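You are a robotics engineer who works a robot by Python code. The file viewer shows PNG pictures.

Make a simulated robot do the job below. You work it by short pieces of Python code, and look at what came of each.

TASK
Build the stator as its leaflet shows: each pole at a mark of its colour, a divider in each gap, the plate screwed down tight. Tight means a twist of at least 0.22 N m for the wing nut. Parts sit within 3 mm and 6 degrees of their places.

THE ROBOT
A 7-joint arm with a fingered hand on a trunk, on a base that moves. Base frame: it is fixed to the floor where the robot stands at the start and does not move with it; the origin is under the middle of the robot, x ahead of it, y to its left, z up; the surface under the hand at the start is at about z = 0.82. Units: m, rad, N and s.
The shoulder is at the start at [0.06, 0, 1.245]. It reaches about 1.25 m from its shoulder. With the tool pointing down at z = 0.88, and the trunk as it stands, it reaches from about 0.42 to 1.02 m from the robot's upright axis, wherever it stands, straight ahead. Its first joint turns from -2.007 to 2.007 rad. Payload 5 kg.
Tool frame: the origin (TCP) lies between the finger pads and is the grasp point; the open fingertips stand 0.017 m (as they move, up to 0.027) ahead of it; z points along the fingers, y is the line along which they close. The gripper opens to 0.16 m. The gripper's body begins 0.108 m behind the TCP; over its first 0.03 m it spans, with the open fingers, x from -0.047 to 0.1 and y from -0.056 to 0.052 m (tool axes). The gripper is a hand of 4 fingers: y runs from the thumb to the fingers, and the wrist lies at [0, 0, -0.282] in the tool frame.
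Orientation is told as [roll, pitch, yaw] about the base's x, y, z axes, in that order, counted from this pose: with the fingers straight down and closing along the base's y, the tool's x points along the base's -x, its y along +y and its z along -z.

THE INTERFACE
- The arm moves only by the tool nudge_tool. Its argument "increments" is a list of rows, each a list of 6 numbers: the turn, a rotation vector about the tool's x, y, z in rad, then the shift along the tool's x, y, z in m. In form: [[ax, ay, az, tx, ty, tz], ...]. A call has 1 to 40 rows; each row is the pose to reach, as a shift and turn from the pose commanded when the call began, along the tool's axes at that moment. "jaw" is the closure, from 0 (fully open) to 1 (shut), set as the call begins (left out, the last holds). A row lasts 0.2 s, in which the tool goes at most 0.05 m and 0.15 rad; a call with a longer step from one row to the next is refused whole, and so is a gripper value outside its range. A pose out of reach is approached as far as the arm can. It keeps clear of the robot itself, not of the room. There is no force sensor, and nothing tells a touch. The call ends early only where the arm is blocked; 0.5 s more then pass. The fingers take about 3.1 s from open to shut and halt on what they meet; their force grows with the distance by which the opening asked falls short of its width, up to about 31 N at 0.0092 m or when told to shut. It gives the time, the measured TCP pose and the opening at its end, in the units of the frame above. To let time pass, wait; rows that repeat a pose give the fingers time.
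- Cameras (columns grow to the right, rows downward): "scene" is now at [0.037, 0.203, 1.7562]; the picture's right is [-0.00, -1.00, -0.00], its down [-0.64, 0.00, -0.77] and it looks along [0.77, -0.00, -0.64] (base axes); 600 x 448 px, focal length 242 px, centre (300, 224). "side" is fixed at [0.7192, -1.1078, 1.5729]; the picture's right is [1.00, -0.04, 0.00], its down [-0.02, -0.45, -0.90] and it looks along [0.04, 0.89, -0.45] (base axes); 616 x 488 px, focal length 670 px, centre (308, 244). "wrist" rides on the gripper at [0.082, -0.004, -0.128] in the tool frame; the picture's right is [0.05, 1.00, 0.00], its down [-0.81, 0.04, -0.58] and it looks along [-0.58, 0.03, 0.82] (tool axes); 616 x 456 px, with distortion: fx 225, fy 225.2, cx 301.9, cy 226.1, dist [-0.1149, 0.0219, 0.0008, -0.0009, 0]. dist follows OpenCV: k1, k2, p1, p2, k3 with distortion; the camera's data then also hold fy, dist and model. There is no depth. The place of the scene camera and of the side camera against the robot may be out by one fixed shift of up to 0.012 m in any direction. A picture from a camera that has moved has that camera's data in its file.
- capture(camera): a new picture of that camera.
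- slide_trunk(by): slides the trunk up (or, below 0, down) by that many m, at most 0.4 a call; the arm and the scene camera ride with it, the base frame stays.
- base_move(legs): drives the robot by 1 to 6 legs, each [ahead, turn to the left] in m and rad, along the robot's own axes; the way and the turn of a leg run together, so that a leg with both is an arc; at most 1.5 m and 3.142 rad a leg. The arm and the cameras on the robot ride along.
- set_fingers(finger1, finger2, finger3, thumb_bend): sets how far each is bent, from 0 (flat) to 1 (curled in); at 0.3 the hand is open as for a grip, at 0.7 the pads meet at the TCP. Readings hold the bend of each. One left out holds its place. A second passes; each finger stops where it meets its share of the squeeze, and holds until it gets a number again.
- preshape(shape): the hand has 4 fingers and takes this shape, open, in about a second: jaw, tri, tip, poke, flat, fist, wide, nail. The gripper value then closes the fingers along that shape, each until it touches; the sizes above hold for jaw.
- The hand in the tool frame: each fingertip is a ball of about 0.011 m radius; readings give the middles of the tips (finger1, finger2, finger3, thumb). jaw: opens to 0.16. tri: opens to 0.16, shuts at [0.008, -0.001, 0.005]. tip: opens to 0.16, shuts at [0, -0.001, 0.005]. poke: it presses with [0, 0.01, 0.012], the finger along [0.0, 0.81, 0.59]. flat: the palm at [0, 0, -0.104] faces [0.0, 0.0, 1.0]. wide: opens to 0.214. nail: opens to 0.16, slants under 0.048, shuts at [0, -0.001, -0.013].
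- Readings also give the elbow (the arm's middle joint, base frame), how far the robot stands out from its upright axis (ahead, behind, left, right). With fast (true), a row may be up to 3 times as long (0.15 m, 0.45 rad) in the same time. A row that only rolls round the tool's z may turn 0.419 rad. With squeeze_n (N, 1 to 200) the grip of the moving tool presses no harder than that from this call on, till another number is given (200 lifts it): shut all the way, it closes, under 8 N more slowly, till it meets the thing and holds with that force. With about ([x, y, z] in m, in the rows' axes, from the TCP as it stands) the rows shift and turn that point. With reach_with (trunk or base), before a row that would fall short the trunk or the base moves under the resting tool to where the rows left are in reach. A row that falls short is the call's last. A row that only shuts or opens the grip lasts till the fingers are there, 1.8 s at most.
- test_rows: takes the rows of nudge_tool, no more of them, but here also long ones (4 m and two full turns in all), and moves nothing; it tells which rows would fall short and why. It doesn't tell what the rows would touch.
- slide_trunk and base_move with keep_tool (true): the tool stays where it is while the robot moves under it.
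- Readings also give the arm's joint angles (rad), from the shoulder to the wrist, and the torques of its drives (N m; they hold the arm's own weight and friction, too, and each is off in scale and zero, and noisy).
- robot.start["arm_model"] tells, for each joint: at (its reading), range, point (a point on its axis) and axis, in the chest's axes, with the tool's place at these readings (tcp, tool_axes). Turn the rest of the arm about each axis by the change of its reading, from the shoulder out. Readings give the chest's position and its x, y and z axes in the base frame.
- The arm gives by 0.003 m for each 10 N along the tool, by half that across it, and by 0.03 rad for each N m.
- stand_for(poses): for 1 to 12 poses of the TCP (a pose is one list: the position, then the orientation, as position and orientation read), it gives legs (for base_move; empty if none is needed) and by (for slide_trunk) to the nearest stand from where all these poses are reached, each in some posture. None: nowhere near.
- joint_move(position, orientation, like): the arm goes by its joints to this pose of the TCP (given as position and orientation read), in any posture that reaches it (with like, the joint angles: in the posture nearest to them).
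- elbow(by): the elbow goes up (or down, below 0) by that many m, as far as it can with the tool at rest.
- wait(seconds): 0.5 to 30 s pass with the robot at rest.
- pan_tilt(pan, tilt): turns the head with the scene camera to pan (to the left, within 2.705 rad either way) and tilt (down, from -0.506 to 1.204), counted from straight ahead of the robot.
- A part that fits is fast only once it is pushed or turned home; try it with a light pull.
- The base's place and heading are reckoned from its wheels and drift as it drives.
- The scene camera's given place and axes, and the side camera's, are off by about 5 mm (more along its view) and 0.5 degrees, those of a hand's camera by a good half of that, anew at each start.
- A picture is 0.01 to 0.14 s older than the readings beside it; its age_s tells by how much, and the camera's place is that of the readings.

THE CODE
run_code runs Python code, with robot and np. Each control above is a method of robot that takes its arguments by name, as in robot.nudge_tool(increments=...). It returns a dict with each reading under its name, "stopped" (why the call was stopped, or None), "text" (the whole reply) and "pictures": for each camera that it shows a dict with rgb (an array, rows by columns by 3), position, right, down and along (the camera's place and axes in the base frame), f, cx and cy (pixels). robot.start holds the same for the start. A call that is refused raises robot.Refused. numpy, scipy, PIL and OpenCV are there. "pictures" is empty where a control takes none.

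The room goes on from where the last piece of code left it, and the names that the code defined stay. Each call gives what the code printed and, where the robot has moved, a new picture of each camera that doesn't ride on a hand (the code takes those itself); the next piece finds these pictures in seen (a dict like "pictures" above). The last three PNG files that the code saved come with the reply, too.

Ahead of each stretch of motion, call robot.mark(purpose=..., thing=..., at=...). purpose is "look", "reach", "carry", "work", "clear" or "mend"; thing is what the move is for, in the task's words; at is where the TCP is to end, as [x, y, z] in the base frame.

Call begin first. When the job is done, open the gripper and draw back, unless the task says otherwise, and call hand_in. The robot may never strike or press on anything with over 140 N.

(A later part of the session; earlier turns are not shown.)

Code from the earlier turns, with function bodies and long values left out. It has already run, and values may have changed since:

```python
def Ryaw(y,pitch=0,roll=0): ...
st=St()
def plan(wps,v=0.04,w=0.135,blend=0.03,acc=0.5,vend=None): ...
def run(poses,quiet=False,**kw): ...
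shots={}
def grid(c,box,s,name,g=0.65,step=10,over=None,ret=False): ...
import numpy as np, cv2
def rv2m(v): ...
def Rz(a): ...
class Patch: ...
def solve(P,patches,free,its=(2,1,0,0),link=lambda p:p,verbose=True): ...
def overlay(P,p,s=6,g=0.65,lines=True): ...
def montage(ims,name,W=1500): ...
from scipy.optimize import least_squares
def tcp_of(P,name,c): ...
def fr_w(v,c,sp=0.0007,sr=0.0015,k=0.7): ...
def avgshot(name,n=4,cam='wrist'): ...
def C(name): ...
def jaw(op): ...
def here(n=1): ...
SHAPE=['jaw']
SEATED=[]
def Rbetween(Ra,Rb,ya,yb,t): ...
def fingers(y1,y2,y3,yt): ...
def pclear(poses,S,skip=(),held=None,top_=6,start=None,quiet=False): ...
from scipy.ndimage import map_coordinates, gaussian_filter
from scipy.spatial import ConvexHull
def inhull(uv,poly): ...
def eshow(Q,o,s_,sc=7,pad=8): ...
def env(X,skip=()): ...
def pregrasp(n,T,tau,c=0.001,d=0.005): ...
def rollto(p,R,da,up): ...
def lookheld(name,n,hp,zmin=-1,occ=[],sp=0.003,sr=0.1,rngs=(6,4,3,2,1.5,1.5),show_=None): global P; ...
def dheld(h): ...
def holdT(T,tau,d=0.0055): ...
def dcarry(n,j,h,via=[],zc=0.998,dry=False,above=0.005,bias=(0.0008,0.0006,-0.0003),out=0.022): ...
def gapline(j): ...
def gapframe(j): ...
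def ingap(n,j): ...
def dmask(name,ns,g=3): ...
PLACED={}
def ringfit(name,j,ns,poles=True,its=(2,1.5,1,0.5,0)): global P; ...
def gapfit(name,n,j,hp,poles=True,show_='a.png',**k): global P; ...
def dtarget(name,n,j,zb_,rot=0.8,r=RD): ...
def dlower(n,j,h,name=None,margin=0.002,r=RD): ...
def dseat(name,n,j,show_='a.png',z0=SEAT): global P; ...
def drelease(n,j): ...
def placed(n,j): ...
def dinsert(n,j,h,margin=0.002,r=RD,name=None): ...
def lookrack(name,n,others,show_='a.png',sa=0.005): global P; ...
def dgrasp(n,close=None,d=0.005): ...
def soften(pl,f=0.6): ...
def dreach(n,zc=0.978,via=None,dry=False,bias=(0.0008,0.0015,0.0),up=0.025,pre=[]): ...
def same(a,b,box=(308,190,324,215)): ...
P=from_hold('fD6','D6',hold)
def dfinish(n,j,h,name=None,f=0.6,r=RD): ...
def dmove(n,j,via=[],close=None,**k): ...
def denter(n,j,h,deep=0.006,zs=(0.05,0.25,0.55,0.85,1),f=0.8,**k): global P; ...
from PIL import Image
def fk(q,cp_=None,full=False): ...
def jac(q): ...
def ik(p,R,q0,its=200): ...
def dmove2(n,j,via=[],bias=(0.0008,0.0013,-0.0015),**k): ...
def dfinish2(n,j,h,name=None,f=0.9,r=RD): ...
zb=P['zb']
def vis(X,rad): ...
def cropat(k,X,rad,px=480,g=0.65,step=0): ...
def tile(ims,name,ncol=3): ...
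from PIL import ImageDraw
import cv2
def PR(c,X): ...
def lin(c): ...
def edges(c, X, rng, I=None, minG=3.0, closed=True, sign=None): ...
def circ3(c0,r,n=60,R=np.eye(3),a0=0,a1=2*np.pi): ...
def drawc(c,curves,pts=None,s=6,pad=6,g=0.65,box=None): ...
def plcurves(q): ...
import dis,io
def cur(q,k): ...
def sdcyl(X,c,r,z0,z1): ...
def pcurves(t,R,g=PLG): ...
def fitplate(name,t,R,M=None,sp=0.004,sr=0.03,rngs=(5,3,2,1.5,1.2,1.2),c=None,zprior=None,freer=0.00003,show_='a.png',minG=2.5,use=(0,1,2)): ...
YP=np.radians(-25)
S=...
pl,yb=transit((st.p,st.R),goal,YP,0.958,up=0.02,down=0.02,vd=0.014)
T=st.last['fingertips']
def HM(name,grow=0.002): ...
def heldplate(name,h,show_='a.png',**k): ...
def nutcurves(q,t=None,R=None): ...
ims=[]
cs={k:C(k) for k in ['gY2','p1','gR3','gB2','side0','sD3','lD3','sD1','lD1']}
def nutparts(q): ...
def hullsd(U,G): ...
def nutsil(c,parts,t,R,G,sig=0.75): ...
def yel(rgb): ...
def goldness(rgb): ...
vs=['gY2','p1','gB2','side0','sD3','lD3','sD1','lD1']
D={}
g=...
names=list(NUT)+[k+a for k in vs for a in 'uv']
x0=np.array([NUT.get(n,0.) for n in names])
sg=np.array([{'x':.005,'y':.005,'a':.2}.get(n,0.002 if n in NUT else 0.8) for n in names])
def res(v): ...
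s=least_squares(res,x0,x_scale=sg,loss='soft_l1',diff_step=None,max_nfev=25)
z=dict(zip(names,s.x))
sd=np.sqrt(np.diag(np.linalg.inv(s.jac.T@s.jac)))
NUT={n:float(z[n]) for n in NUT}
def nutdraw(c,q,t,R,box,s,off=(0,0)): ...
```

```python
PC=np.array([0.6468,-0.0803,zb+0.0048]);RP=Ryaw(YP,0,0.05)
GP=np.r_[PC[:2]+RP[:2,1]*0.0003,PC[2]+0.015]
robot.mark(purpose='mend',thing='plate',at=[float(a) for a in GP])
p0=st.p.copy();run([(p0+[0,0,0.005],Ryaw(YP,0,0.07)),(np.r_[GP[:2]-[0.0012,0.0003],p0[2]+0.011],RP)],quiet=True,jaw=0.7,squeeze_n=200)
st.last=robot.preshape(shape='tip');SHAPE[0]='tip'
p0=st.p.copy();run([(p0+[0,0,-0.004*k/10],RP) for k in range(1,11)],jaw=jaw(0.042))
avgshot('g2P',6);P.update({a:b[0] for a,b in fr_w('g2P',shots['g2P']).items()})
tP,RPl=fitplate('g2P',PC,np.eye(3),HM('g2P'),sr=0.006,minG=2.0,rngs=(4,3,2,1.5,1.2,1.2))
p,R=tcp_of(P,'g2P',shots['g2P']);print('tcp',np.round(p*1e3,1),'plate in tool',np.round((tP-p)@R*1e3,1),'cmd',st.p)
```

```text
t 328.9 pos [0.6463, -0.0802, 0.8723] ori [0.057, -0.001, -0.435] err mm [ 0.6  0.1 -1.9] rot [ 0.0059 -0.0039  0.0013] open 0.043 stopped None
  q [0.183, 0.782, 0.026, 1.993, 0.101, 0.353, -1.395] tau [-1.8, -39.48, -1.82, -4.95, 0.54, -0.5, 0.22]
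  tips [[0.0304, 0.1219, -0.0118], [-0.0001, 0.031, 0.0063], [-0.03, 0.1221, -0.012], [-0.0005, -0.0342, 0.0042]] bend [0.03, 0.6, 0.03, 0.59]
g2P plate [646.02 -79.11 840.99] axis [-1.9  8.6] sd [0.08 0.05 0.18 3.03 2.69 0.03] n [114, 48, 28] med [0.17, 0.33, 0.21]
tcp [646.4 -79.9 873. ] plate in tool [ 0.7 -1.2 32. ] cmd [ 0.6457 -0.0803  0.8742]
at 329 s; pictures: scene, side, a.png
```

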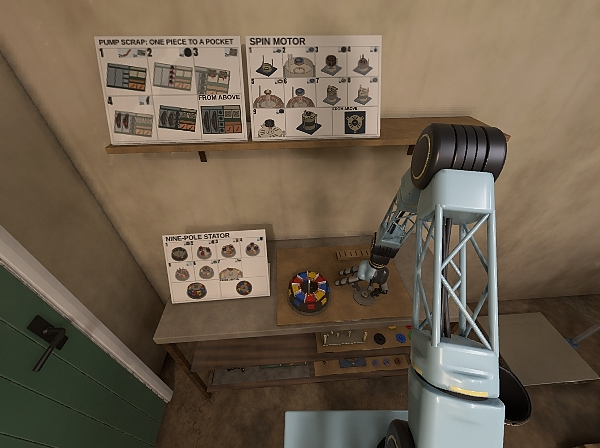

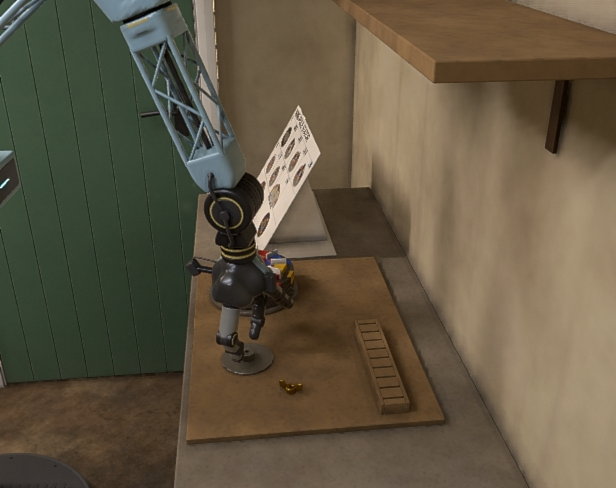

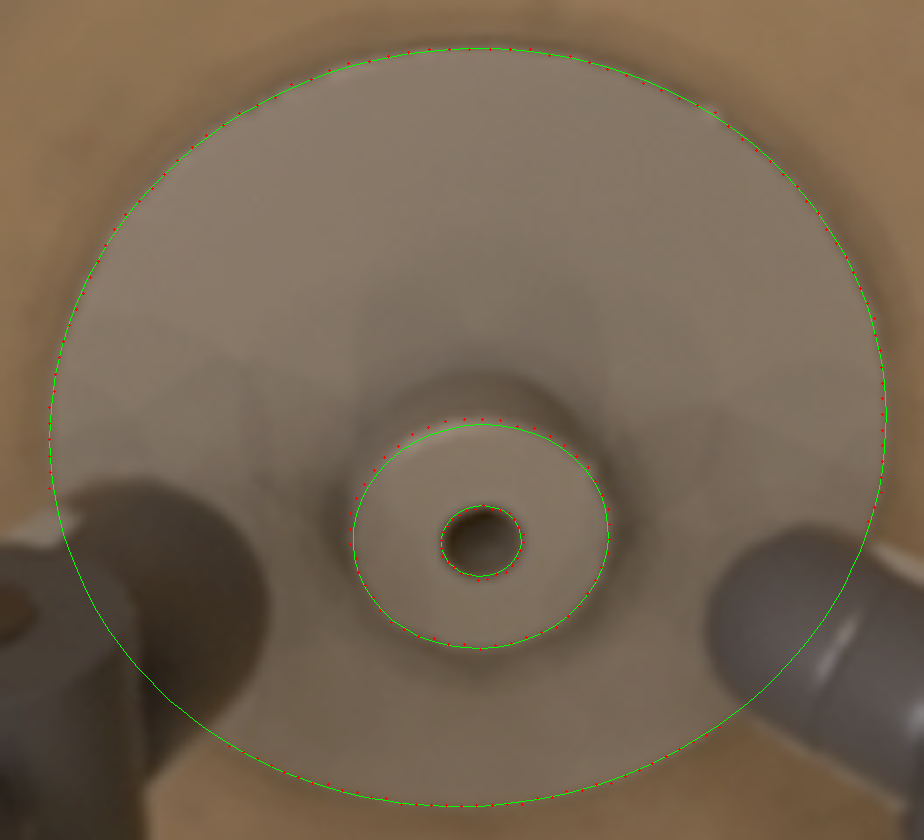

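```python
want=np.r_[tP[:2]+RP[:2,1]*0.0005-RP[:2,0]*0.0000,tP[2]+0.0130];d=want-p;print(np.round(d*1e3,1))
p0=st.p.copy();run([(p0+np.r_[d[:2]*a*0.9,d[2]*b],st.R) for a,b in ((0.7,0.3),(1,0.7),(1,0.93),(1,1))],quiet=True)
avgshot('i2P',4);P.update({a:b[0] for a,b in fr_w('i2P',shots['i2P']).items()})
t2,R2_=fitplate('i2P',tP,np.eye(3),HM('i2P'),sr=0.006,minG=2.0,rngs=(3,2,1.5,1.2,1.2));p,R=tcp_of(P,'i2P',shots['i2P']);q_=(t2-p)@R;print('plate in tool',np.round(q_*1e3,1),st.last['fingertips'],st.last['joint torques'])
if abs(q_[0])<0.0013 and q_[2]<0.0162:
    run(here(11),jaw=1.0,squeeze_n=200)
    avgshot('c3P',6);hP,t3,R3_=heldplate('c3P',(q_,R.T@R2_),show_='b.png')
```

```text
[ -0.2   1.2 -19.1]
i2P plate [646.78 -79.14 839.89] axis [-2.7 -0.9] sd [0.1  0.05 0.2  2.53 2.55 0.05] n [110, 48, 28] med [0.15, 0.35, 0.28]
plate in tool [ 0.1 -0.5 16.2] [[0.0304, 0.1219, -0.0118], [-0.0001, 0.031, 0.0063], [-0.03, 0.1221, -0.012], [-0.0005, -0.0342, 0.0042]] [-1.5, -34.54, -1.62, -3.15, 0.64, -0.35, 0.32]
at 330 s; pictures: scene, side, a.png
```

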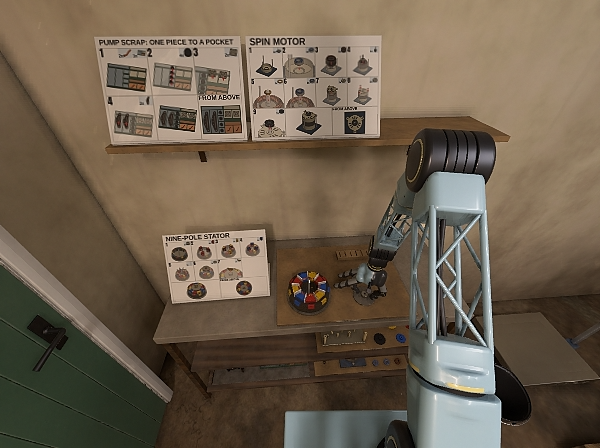

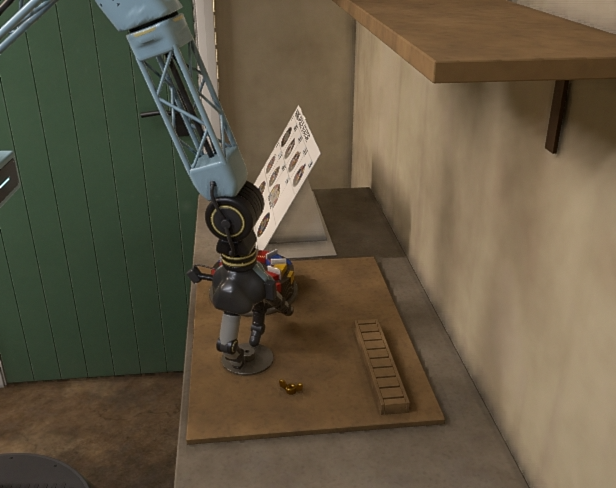

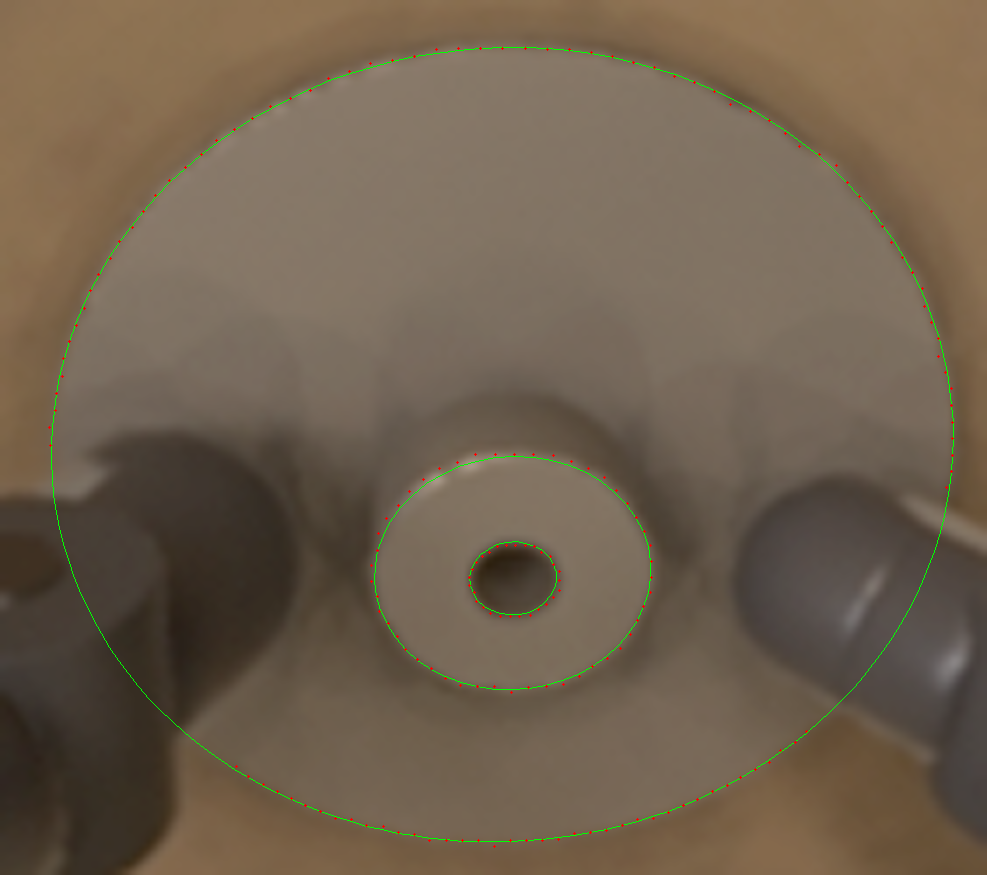

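```python
run(here(11),jaw=1.0,squeeze_n=200)
avgshot('c3P',6);hP,t3,R3_=heldplate('c3P',(q_,R.T@R2_),show_='b.png')
```

```text
t 333.3 pos [0.6465, -0.0798, 0.8548] ori [0.05, -0.002, -0.434] err mm [ 1.  -0.6 -0.4] rot [-0.0008 -0.0018  0.0023] open 0.0257 stopped None
  q [0.173, 0.813, 0.021, 1.986, 0.096, 0.328, -1.384] tau [-1.69, -37.21, -0.14, -3.27, 0.7, -0.37, 0.37]
  tips [[0.0302, 0.0974, 0.0039], [0.0, 0.0214, 0.0047], [-0.0296, 0.1036, 0.0021], [0.0003, -0.0219, 0.0033]] bend [0.25, 0.65, 0.18, 0.64]
c3P plate [646.66 -78.2  840.41] axis [-1.4  1.8] sd [0.09 0.05 0.19 3.32 2.66 0.04] n [105, 27, 28] med [0.19, 0.42, 0.23]
  in tool [ 0.24  0.43 14.85] axis [ 0.0004  0.0504 -0.9987] tips [[0.0, 0.0214, 0.0047], [0.0003, -0.0219, 0.0033]]
at 333 s; pictures: scene, side, b.png
```

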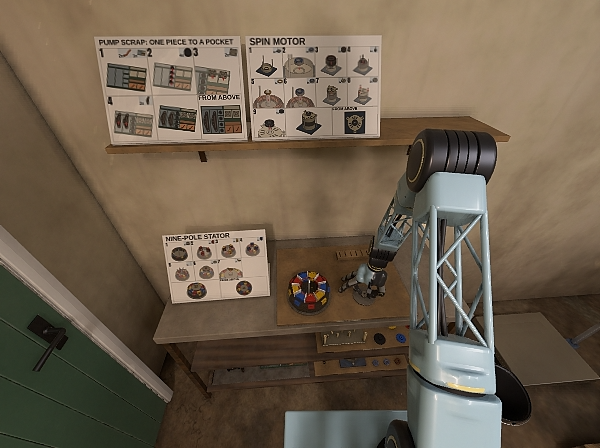

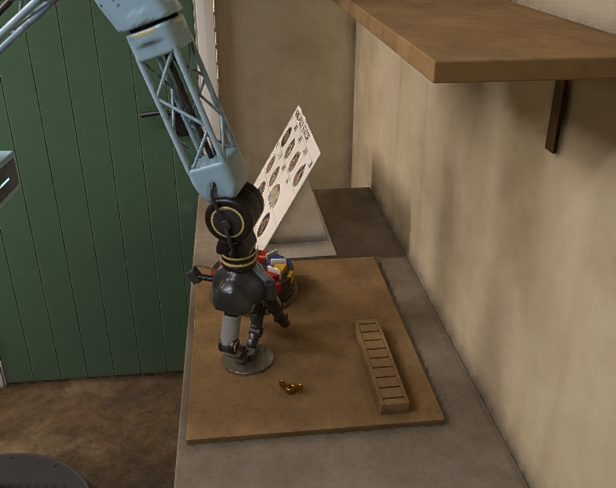

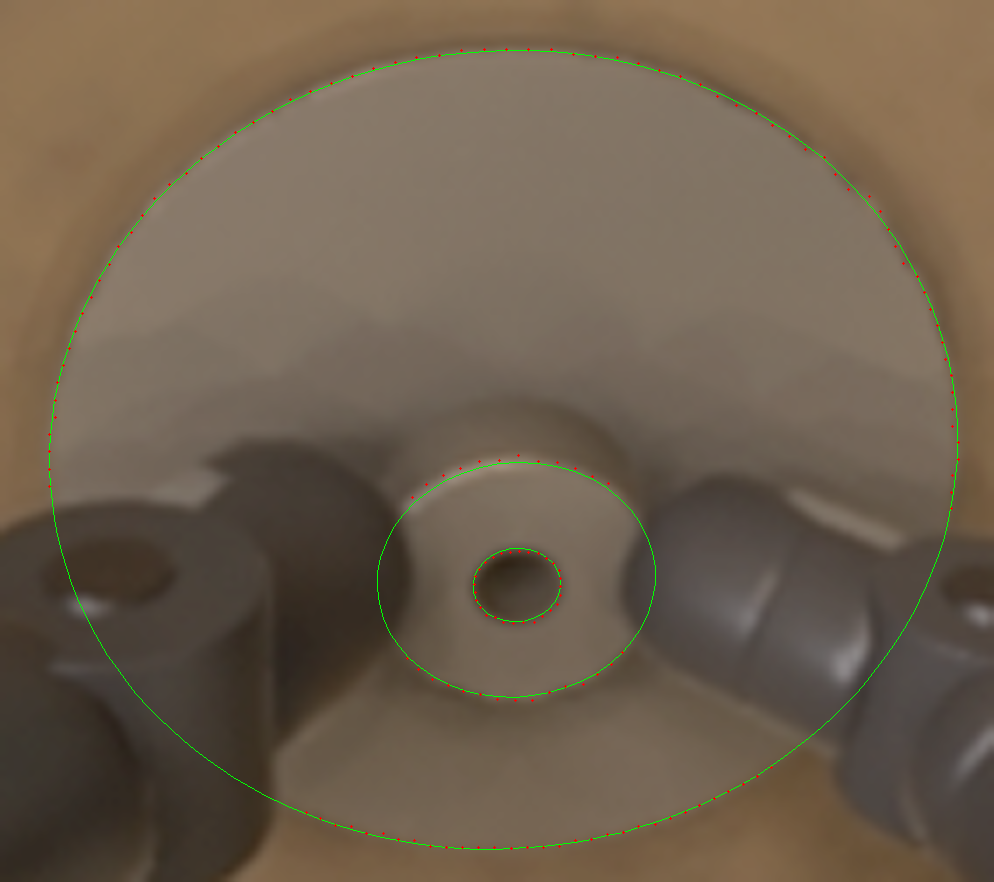

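```python
robot.mark(purpose='carry',thing='plate',at=[P['ring.x'],P['ring.y'],0.935])
p0=st.p.copy();run([(p0+[0,0,z],st.R) for z in (0.002,0.005,0.009)])
avgshot('l2P',6);h1,t4,R4=heldplate('l2P',hP)
```

```text
t 334.3 pos [0.646, -0.0779, 0.8625] ori [0.051, -0.004, -0.434] err mm [ 0.5  1.3 -1.7] rot [-0.0008 -0.004   0.0023] open 0.0249 stopped None
  q [0.178, 0.799, 0.026, 1.993, 0.096, 0.333, -1.386] tau [-0.92, -39.52, -1.13, -5.64, 0.31, -0.38, 0.25]
  tips [[0.0302, 0.0938, 0.0056], [0.0, 0.0214, 0.0047], [-0.0296, 0.1036, 0.0021], [0.0003, -0.0219, 0.0033]] bend [0.27, 0.65, 0.18, 0.64]
l2P plate [645.85 -77.16 847.5 ] axis [ 1.8 -9.1] sd [0.09 0.05 0.18 3.62 3.05 0.04] n [103, 28, 28] med [0.17, 0.35, 0.26]
  in tool [ 0.46  0.52 15.25] axis [-0.0076  0.0437 -0.999 ] tips [[0.0, 0.0214, 0.0047], [0.0003, -0.0219, 0.0033]]
at 334 s; pictures: scene, side, a.png
```

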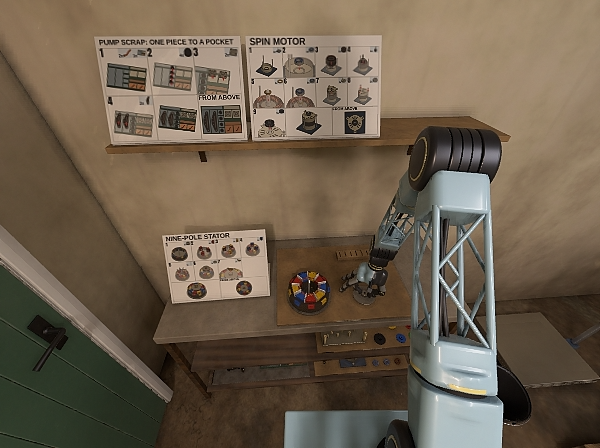

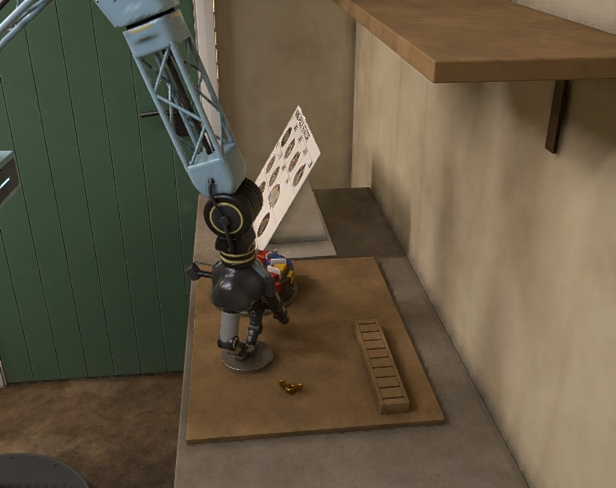

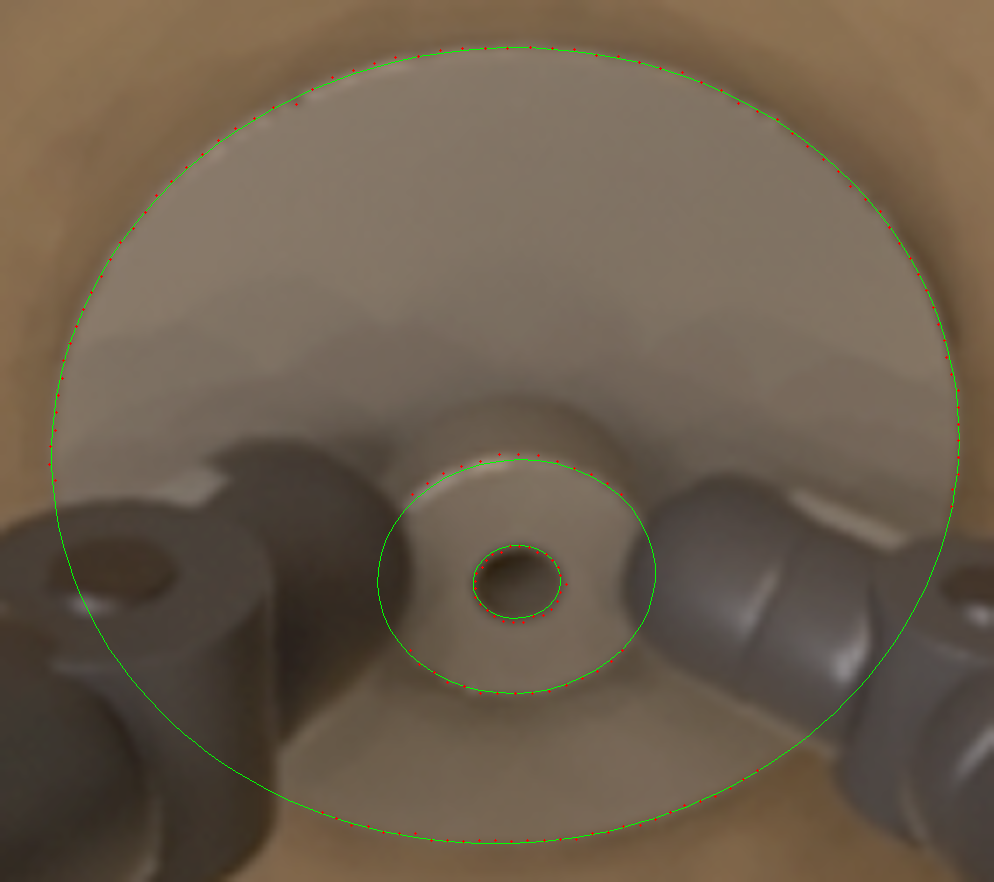

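```python
avgshot('l3P',6);h2,t4,R4=heldplate('l3P',h1,show_=None);print(shots['l3P']['rd']['time_s'])
def src(f):
    o=[]
    for i in dis.get_instructions(f):
        if i.opname in('RESUME','PUSH_NULL','POP_TOP','END_FOR','COPY_FREE_VARS','MAKE_CELL','NOP','TO_BOOL'): continue
        o.append(('='+i.argrepr if i.opname.startswith('STORE') and i.argrepr else (i.argrepr.replace(' + NULL','').replace('|self','') if i.argrepr and not i.opname.startswith(('POP_JUMP','JUMP','FOR')) else i.opname.lower()+(str(i.arg) if i.opname.startswith(('CALL','BUILD')) else ''))))
    return ' '.join(o)
print(src(ringfit));print(src(dmask));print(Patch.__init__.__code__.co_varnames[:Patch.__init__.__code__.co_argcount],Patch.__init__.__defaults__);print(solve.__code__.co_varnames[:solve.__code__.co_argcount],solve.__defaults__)
```

```text
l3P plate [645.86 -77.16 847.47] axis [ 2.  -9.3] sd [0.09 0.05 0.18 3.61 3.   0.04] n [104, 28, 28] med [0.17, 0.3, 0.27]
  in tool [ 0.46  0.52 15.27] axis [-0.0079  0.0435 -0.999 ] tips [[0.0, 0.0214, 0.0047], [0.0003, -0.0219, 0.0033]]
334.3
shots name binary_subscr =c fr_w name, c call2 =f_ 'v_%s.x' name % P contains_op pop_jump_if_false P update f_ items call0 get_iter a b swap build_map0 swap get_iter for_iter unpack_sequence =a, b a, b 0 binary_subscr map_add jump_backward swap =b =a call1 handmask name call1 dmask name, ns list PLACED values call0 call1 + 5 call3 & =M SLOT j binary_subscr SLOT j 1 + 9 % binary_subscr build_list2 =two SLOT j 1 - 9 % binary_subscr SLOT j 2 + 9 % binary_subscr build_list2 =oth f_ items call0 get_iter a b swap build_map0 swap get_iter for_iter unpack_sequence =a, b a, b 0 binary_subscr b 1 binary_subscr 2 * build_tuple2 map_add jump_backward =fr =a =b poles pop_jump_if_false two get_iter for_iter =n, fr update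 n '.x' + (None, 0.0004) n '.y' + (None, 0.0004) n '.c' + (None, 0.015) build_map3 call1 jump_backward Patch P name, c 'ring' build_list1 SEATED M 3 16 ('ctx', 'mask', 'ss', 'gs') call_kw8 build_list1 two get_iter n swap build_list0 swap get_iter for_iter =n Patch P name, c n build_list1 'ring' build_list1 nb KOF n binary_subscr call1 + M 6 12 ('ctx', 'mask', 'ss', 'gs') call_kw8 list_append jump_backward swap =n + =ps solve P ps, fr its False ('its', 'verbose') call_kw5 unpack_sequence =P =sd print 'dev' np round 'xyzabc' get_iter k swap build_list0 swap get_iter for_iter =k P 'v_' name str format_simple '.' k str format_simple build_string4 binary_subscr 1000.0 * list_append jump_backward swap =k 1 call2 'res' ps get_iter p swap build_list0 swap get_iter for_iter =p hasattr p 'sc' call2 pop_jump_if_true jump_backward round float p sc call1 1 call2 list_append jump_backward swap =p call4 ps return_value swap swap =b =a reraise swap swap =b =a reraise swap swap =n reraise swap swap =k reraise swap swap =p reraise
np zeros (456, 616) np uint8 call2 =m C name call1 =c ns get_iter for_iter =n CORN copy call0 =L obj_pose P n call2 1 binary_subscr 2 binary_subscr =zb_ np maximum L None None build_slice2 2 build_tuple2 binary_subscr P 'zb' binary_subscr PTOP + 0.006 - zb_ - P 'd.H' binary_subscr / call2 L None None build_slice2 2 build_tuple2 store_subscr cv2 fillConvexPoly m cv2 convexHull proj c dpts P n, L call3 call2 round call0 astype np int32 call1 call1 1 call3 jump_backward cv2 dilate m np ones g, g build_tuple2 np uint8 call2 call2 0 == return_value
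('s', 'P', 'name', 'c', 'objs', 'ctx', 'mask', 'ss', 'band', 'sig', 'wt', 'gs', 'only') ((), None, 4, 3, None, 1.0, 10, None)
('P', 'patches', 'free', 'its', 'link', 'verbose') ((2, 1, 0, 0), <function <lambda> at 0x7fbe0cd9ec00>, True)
at 334 s; pictures: none, as the robot has not moved
```

```python
def platemask(name,t,R,g=7):
    c=C(name);m=np.zeros((456,616),np.uint8);X=np.vstack([circ3(t,0.0478,60,R),circ3(t-R[:,2]*0.005,0.0478,60,R)])
    cv2.fillConvexPoly(m,cv2.convexHull(PR(c,X).round().astype(np.int32)),1);return cv2.dilate(m,np.ones((g,g),np.uint8))==0
def ringview(name,M,poles=True,its=(2,1.5,1,0.5,0),show_=None):
    global P
    c=shots[name];f_=fr_w(name,c)
    if 'v_%s.x'%name not in P: P.update({a:b[0] for a,b in f_.items()})
    M=M&~HM(name,0.002)&dmask(name,list(PLACED.values()),5)
    fr={a:(b[0],b[1]*3) for a,b in f_.items()}
    ps=[Patch(P,name,c,['ring'],ctx=SEATED,mask=M,ss=3,gs=16)]
    P,sd=solve(P,ps,fr,its=its,verbose=False)
    print('dev',np.round([P['v_%s.%s'%(name,k)]*1e3 for k in 'xyzabc'],1),'sd',np.round([sd['v_%s.%s'%(name,k)]*1e3 for k in 'xyzabc'],2),'res',[round(float(p.sc),1) for p in ps])
    if show_: montage([overlay(P,ps[0],5)],show_)
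    return ps
def plateS(h):
    X=np.vstack([circ3([0,0,-0.002],r,n) for r,n in ((0.045,48),(0.035,30),(0.022,20),(0.01,10))]);return np.c_[X@h[1].T+h[0],np.full(len(X),0.0025)]
STUD=np.array([P['ring.x'],P['ring.y'],zb+0.1143])
def plate_tcp(h,zbot,yaw):
    # tool pose that makes the plate level, centred on the stud, underside at zbot
    R0=Ryaw(yaw,0,0.05);ax=R0@h[1][:,2];R=Rbetween(ax,np.array([0,0,1.]))@R0
    return np.r_[STUD[:2],zbot+0.0045]-R@h[0],R
print(Rbetween(np.array([0.1,0,0.995]),np.array([0,0,1.]))@np.array([0.1,0,0.995]))
T=st.last['fingertips'];S=fingers(T[0][1],T[1][1],T[2][1],T[3][1]);S['pl']=plateS(h2)
g=plate_tcp(h2,STUD[2]+0.0035,YP);g=(g[0]-np.array([0.0008,0.001,-0.001]),g[1]);print(g[0])
pl=plan([(st.p+[0,0.004,0.03],st.R),(np.array([0.648,-0.02,0.975]),st.R),(np.array([0.65,0.06,0.988]),g[1]),(g[0]+[0,0,0.013],g[1]),g],v=0.034,acc=0.4)
pclear(pl[1:],S,skip=('plate',),start=pl[0]);print([np.round(p,3).tolist() for p,R in pl])
```

```text
Traceback (most recent call last):
  File "code211", line 22, in <module>
    print(Rbetween(np.array([0.1,0,0.995]),np.array([0,0,1.]))@np.array([0.1,0,0.995]))
          ~~~~~~~~^^^^^^^^^^^^^^^^^^^^^^^^^^^^^^^^^^^^^^^^^^^^
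TypeError: Rbetween() missing 3 required positional arguments: 'ya', 'yb', and 't'
at 334 s; pictures: none, as the robot has not moved
```

```python
def Ralign(a,b):
    v=np.cross(a,b);s=np.linalg.norm(v);return np.eye(3) if s<1e-9 else rv2m(v/s*np.arctan2(s,a@b))
def plate_tcp(h,zbot,yaw):
    R0=Ryaw(yaw,0,0.05);ax=R0@h[1][:,2];R=Ralign(ax,np.array([0,0,1.]))@R0
    return np.r_[STUD[:2],zbot+0.0045]-R@h[0],R
T=st.last['fingertips'];S=fingers(T[0][1],T[1][1],T[2][1],T[3][1]);S['pl']=plateS(h2)
g=plate_tcp(h2,STUD[2]+0.0035,YP);g=(g[0]-np.array([0.0008,0.001,-0.001]),g[1]);print(g[0],g[1]@h2[1][:,2])
pl=plan([(st.p+[0,0.004,0.03],st.R),(np.array([0.648,-0.02,0.975]),st.R),(np.array([0.65,0.06,0.988]),g[1]),(g[0]+[0,0,0.013],g[1]),g],v=0.034,acc=0.4)
pclear(pl[1:],S,skip=('plate',),start=pl[0]);print([np.round(p,3).tolist() for p,R in pl])
```

```text
[0.6506 0.1605 0.9741] [ 0. -0.  1.]
clear: pl-stud 3.9@10, f2-stud 12.4@10, th-stud 14.1@10, pl-board 21.9@0, f1-stud 23.0@6, th-board 25.0@0 | rows 11
[[0.646, -0.078, 0.872], [0.646, -0.073, 0.895], [0.646, -0.056, 0.922], [0.647, -0.039, 0.948], [0.648, -0.019, 0.972], [0.649, 0.012, 0.98], [0.65, 0.043, 0.985], [0.65, 0.075, 0.988], [0.65, 0.106, 0.988], [0.65, 0.138, 0.987], [0.651, 0.16, 0.982], [0.651, 0.16, 0.974]]
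at 334 s; pictures: none, as the robot has not moved
```

```python
pl=pl[:9]+[(g[0]+[0,-0.027,0.0135],g[1]),(g[0]+[0,-0.009,0.011],g[1]),(g[0]+[0,-0.001,0.005],g[1]),g]
run(pl)
def plateover(name,h,show_=True):
    avgshot(name,8);P.update({a:b[0] for a,b in fr_w(name,shots[name]).items()})
    h,t,Rp=heldplate(name,h,show_=None)
    ps=ringview(name,platemask(name,t,Rp),show_='b.png' if show_ else None)
    h,t,Rp=heldplate(name,h,show_='a.png' if show_ else None,rngs=(1.5,1.2,1.2))
    b=t-Rp[:,2]*0.0045;print('  hole mouth - stud top (mm)',np.round((b-STUD)*1e3,2),'tilt',np.round(Rp[:2,2]*1e3,1))
    return h,b-STUD,Rp
h3,e3,Rp3=plateover('eP',h2)
```

```text
t 337.2 pos [0.6515, 0.1602, 0.9753] ori [0.043, -0.006, -0.435] err mm [ 0.9 -0.3  1.2] rot [0.0004 0.0019 0.0013] open 0.0249 stopped None
  q [-0.291, 0.621, -0.051, 1.969, 0.117, 0.52, -0.983] tau [-0.65, -38.1, -2.4, -8.01, 0.49, -0.51, 0.32]
  tips [[0.0302, 0.0938, 0.0056], [0.0, 0.0214, 0.0047], [-0.0296, 0.1036, 0.0021], [0.0003, -0.0219, 0.0033]] bend [0.27, 0.65, 0.18, 0.64]
eP plate [650.62 161.55 959.11] axis [3.6 8.7] sd [0.11 0.06 0.22 3.31 3.08 0.04] n [98, 27, 28] med [0.26, 0.32, 0.59]
  in tool [ 1.14  0.41 14.82] axis [-0.0064  0.0524 -0.9986] tips [[0.0, 0.0214, 0.0047], [0.0003, -0.0219, 0.0033]]
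dev [ 2.2 -0.8 -1.   3.1 12.6 -1.9] sd [0.12 0.12 0.09 1.23 1.3  0.57] res [3.0]
eP plate [652.1 161.1 958.3] axis [15.2  6.4] sd [0.11 0.05 0.22 3.41 3.06 0.04] n [96, 27, 28] med [0.26, 0.33, 0.58]
  in tool [ 1.13  0.42 14.83] axis [-0.0062  0.0532 -0.9986] tips [[0.0, 0.0214, 0.0047], [0.0003, -0.0219, 0.0033]]
  hole mouth - stud top (mm) [ 0.49 -1.63  3.98] tilt [15.2  6.4]
at 337 s; pictures: scene, side, b.png, a.png
```

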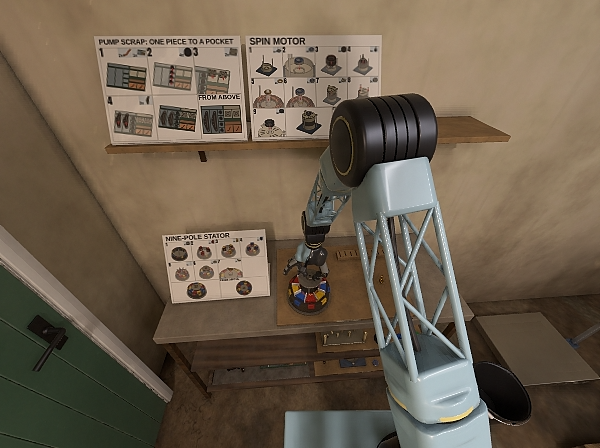

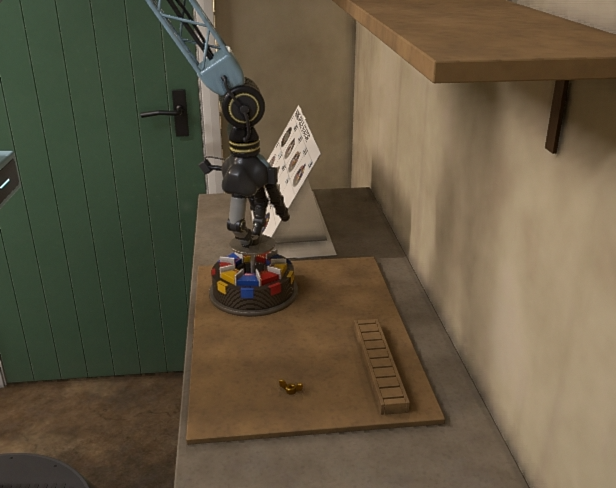

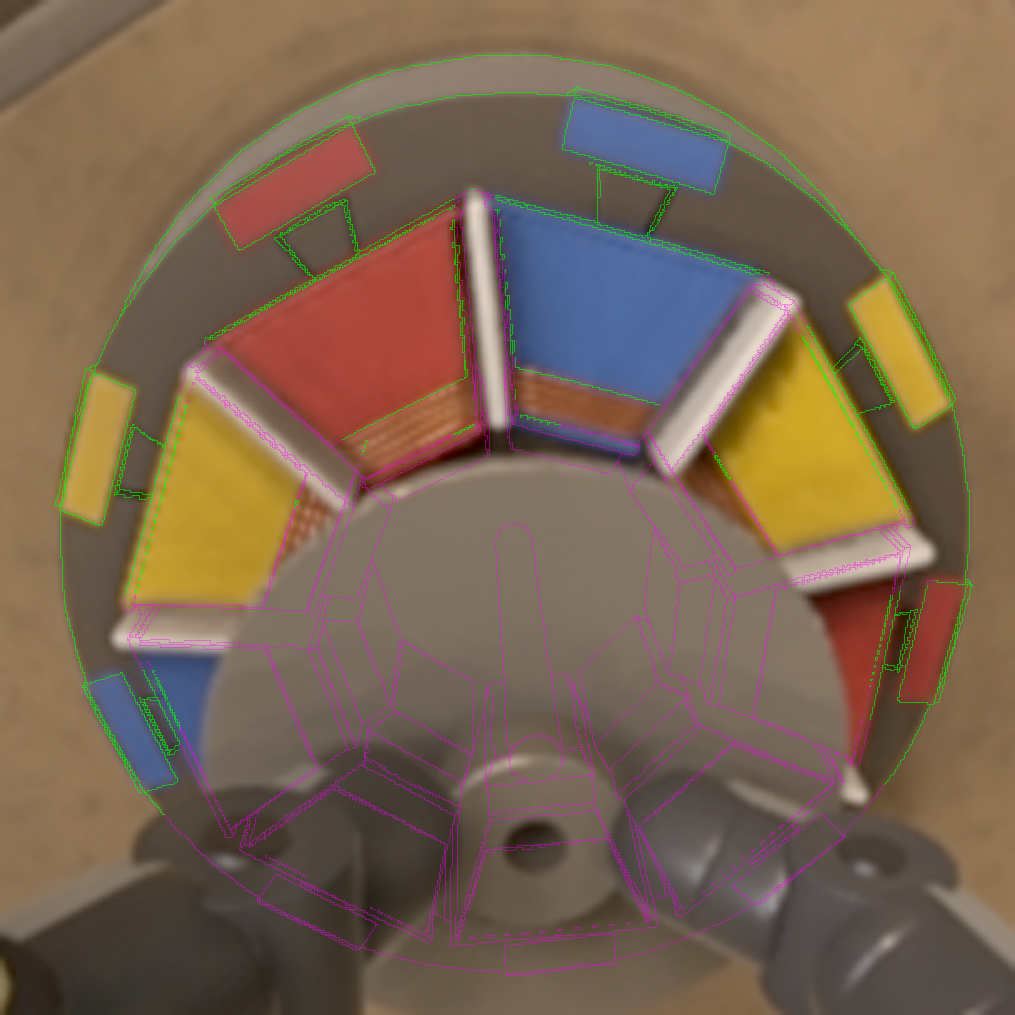

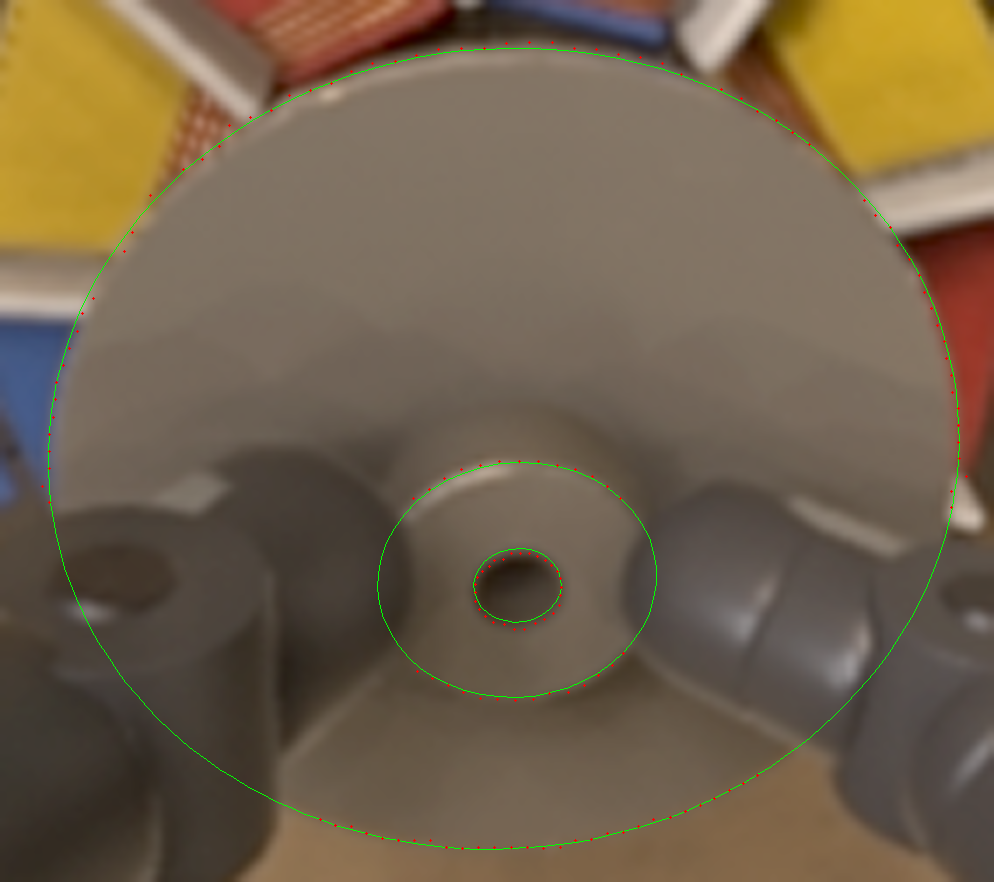

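```python
def subshift(a,b,box,rng=2.5):
    A=gaussian_filter(shots[a]['rgb'].astype(float).mean(-1),0.7);B=gaussian_filter(shots[b]['rgb'].astype(float).mean(-1),0.7)
    yy,xx=np.mgrid[box[1]:box[3],box[0]:box[2]].astype(float);pa=A[box[1]:box[3],box[0]:box[2]].ravel()
    def r(v):
        pb=map_coordinates(B,[yy+v[1],xx+v[0]],order=3).ravel();M=np.c_[pb,np.ones_like(pb),xx.ravel()-xx.mean(),yy.ravel()-yy.mean()];return M@np.linalg.lstsq(M,pa,rcond=None)[0]-pa
    s=least_squares(r,[0.,0.],diff_step=None,x_scale=0.1);return np.round(s.x,2),round(float(np.std(s.fun)/pa.std()),2)
u=PR(C('l3P'),[tcp_of(P,'l3P',shots['l3P'])[0]+tcp_of(P,'l3P',shots['l3P'])[1]@(h2[0]+h2[1][:,2]*0.014)])[0];u=np.round(u).astype(int);print(u)
for a,b in (('c3P','l3P'),('l3P','eP')):
    print(a,b,'hole',subshift(a,b,(u[0]-10,u[1]-9,u[0]+10,u[1]+10)),'thumb',subshift(a,b,(u[0]-75,u[1]-10,u[0]-45,u[1]+15)),'finger',subshift(a,b,(u[0]+25,u[1]-8,u[0]+55,u[1]+18)))
avgshot('side9',16,'side')
tile([np.array(grid(shots[k_],(u[0]-30,u[1]-30,u[0]+30,u[1]+25),12,None,step=5,ret=True)) for k_ in ('l3P','eP')],'a.png',2)
tile([np.array(grid(shots[k_],(220,222,290,282),12,None,step=5,ret=True)) for k_ in ('side9','side8')],'b.png',2)
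```

```text
[303 215]
c3P l3P hole (array([ 0.05, -0.35]), 0.04) thumb (array([ 0.34, -0.16]), 0.12) finger (array([ 0.04, -0.01]), 0.05)
l3P eP hole (array([ 0.08, -0.15]), 0.12) thumb (array([-0.34, -0.02]), 0.52) finger (array([-0.16, -0.19]), 0.19)
at 337 s; pictures: a.png, b.png
```

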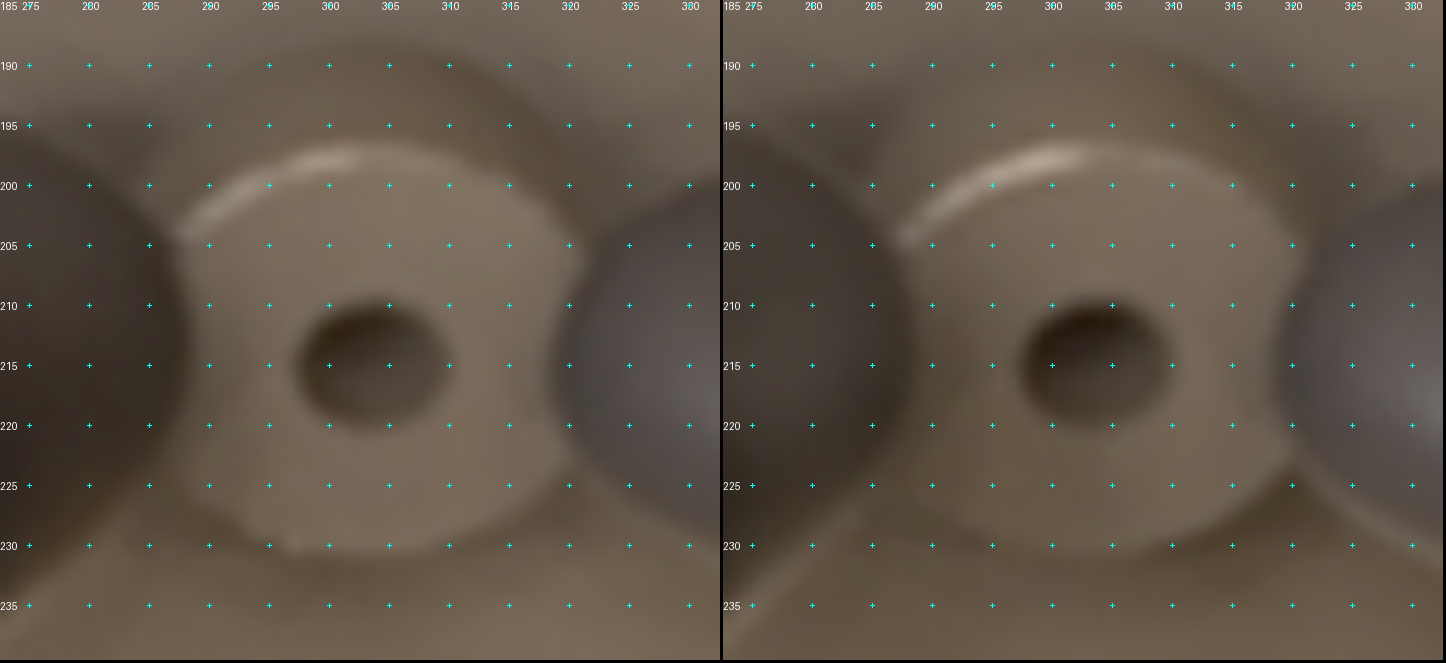

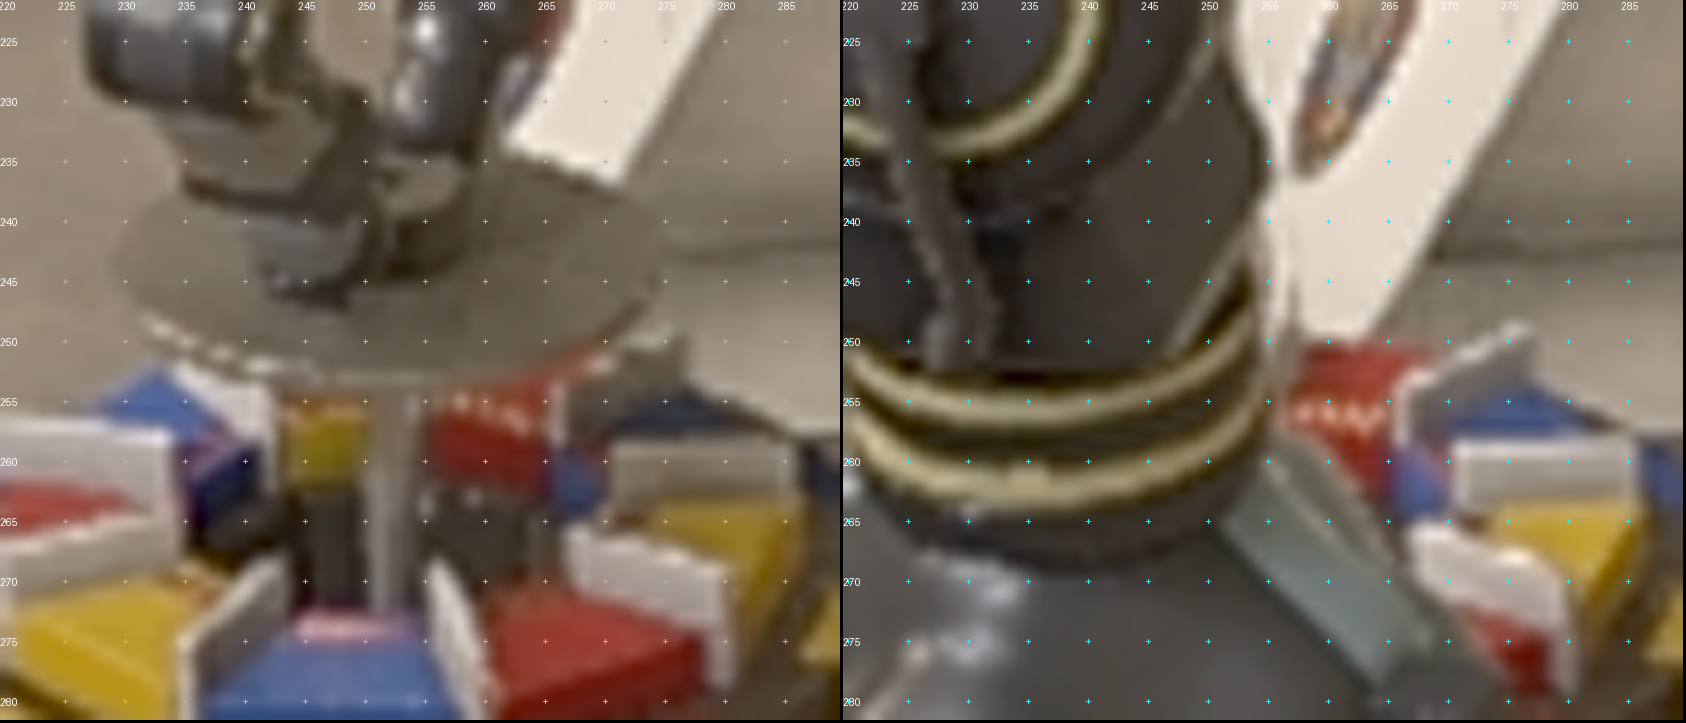

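```python
def mouth(name,h):
    p,R=tcp_of(P,name,shots[name]);t=p+R@h[0];Rp=R@h[1];e=t-Rp[:,2]*0.0045-STUD;print(name,'mouth-stud',np.round(e*1e3,2),'tilt',np.round(Rp[:2,2]*1e3,1));return e,t,Rp
def platelook(name,h,ref='l3P',show_=None):
    avgshot(name,8);P.update({a:b[0] for a,b in fr_w(name,shots[name]).items()});print('shift in hand',subshift(ref,name,(293,206,313,225)))
    p,R=tcp_of(P,name,shots[name]);ringview(name,platemask(name,p+R@h[0],R@h[1]),show_=show_);return mouth(name,h)
e,t,Rp=mouth('eP',h2)
d=-e*[0.8,0.9,0]+[0.0002,0,-0.0027];p0=st.p.copy();R1=rv2m(np.array([0.0,-0.006,0]))@st.R
run([(p0+d*[0.7,0.7,0.4],R1),(p0+d,R1)])
e,t,Rp=platelook('e2P',h2,show_='a.png')
```

```text
eP mouth-stud [ 1.15 -1.76  3.54] tilt [12.6 -3.1]
t 338.0 pos [0.6515, 0.1629, 0.971] ori [0.047, -0.015, -0.437] err mm [ 1.7  0.8 -0.4] rot [ 0.0002 -0.0019 -0.0007] open 0.0249 stopped None
  q [-0.297, 0.625, -0.051, 1.976, 0.115, 0.503, -0.979] tau [-1.15, -38.68, -2.16, -7.22, 0.43, -0.37, 0.3]
  tips [[0.0302, 0.0938, 0.0056], [0.0, 0.0214, 0.0047], [-0.0296, 0.1036, 0.0021], [0.0003, -0.0219, 0.0033]] bend [0.27, 0.65, 0.18, 0.64]
shift in hand (array([ 0.08, -0.17]), 0.12)
dev [ 3.1 -0.5 -1.1  2.5 10.6 -2.6] sd [0.11 0.13 0.09 1.37 1.21 0.57] res [3.1]
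e2P mouth-stud [1.47 0.09 0.7 ] tilt [ 4.6 -2.5]
at 338 s; pictures: scene, side, a.png
```

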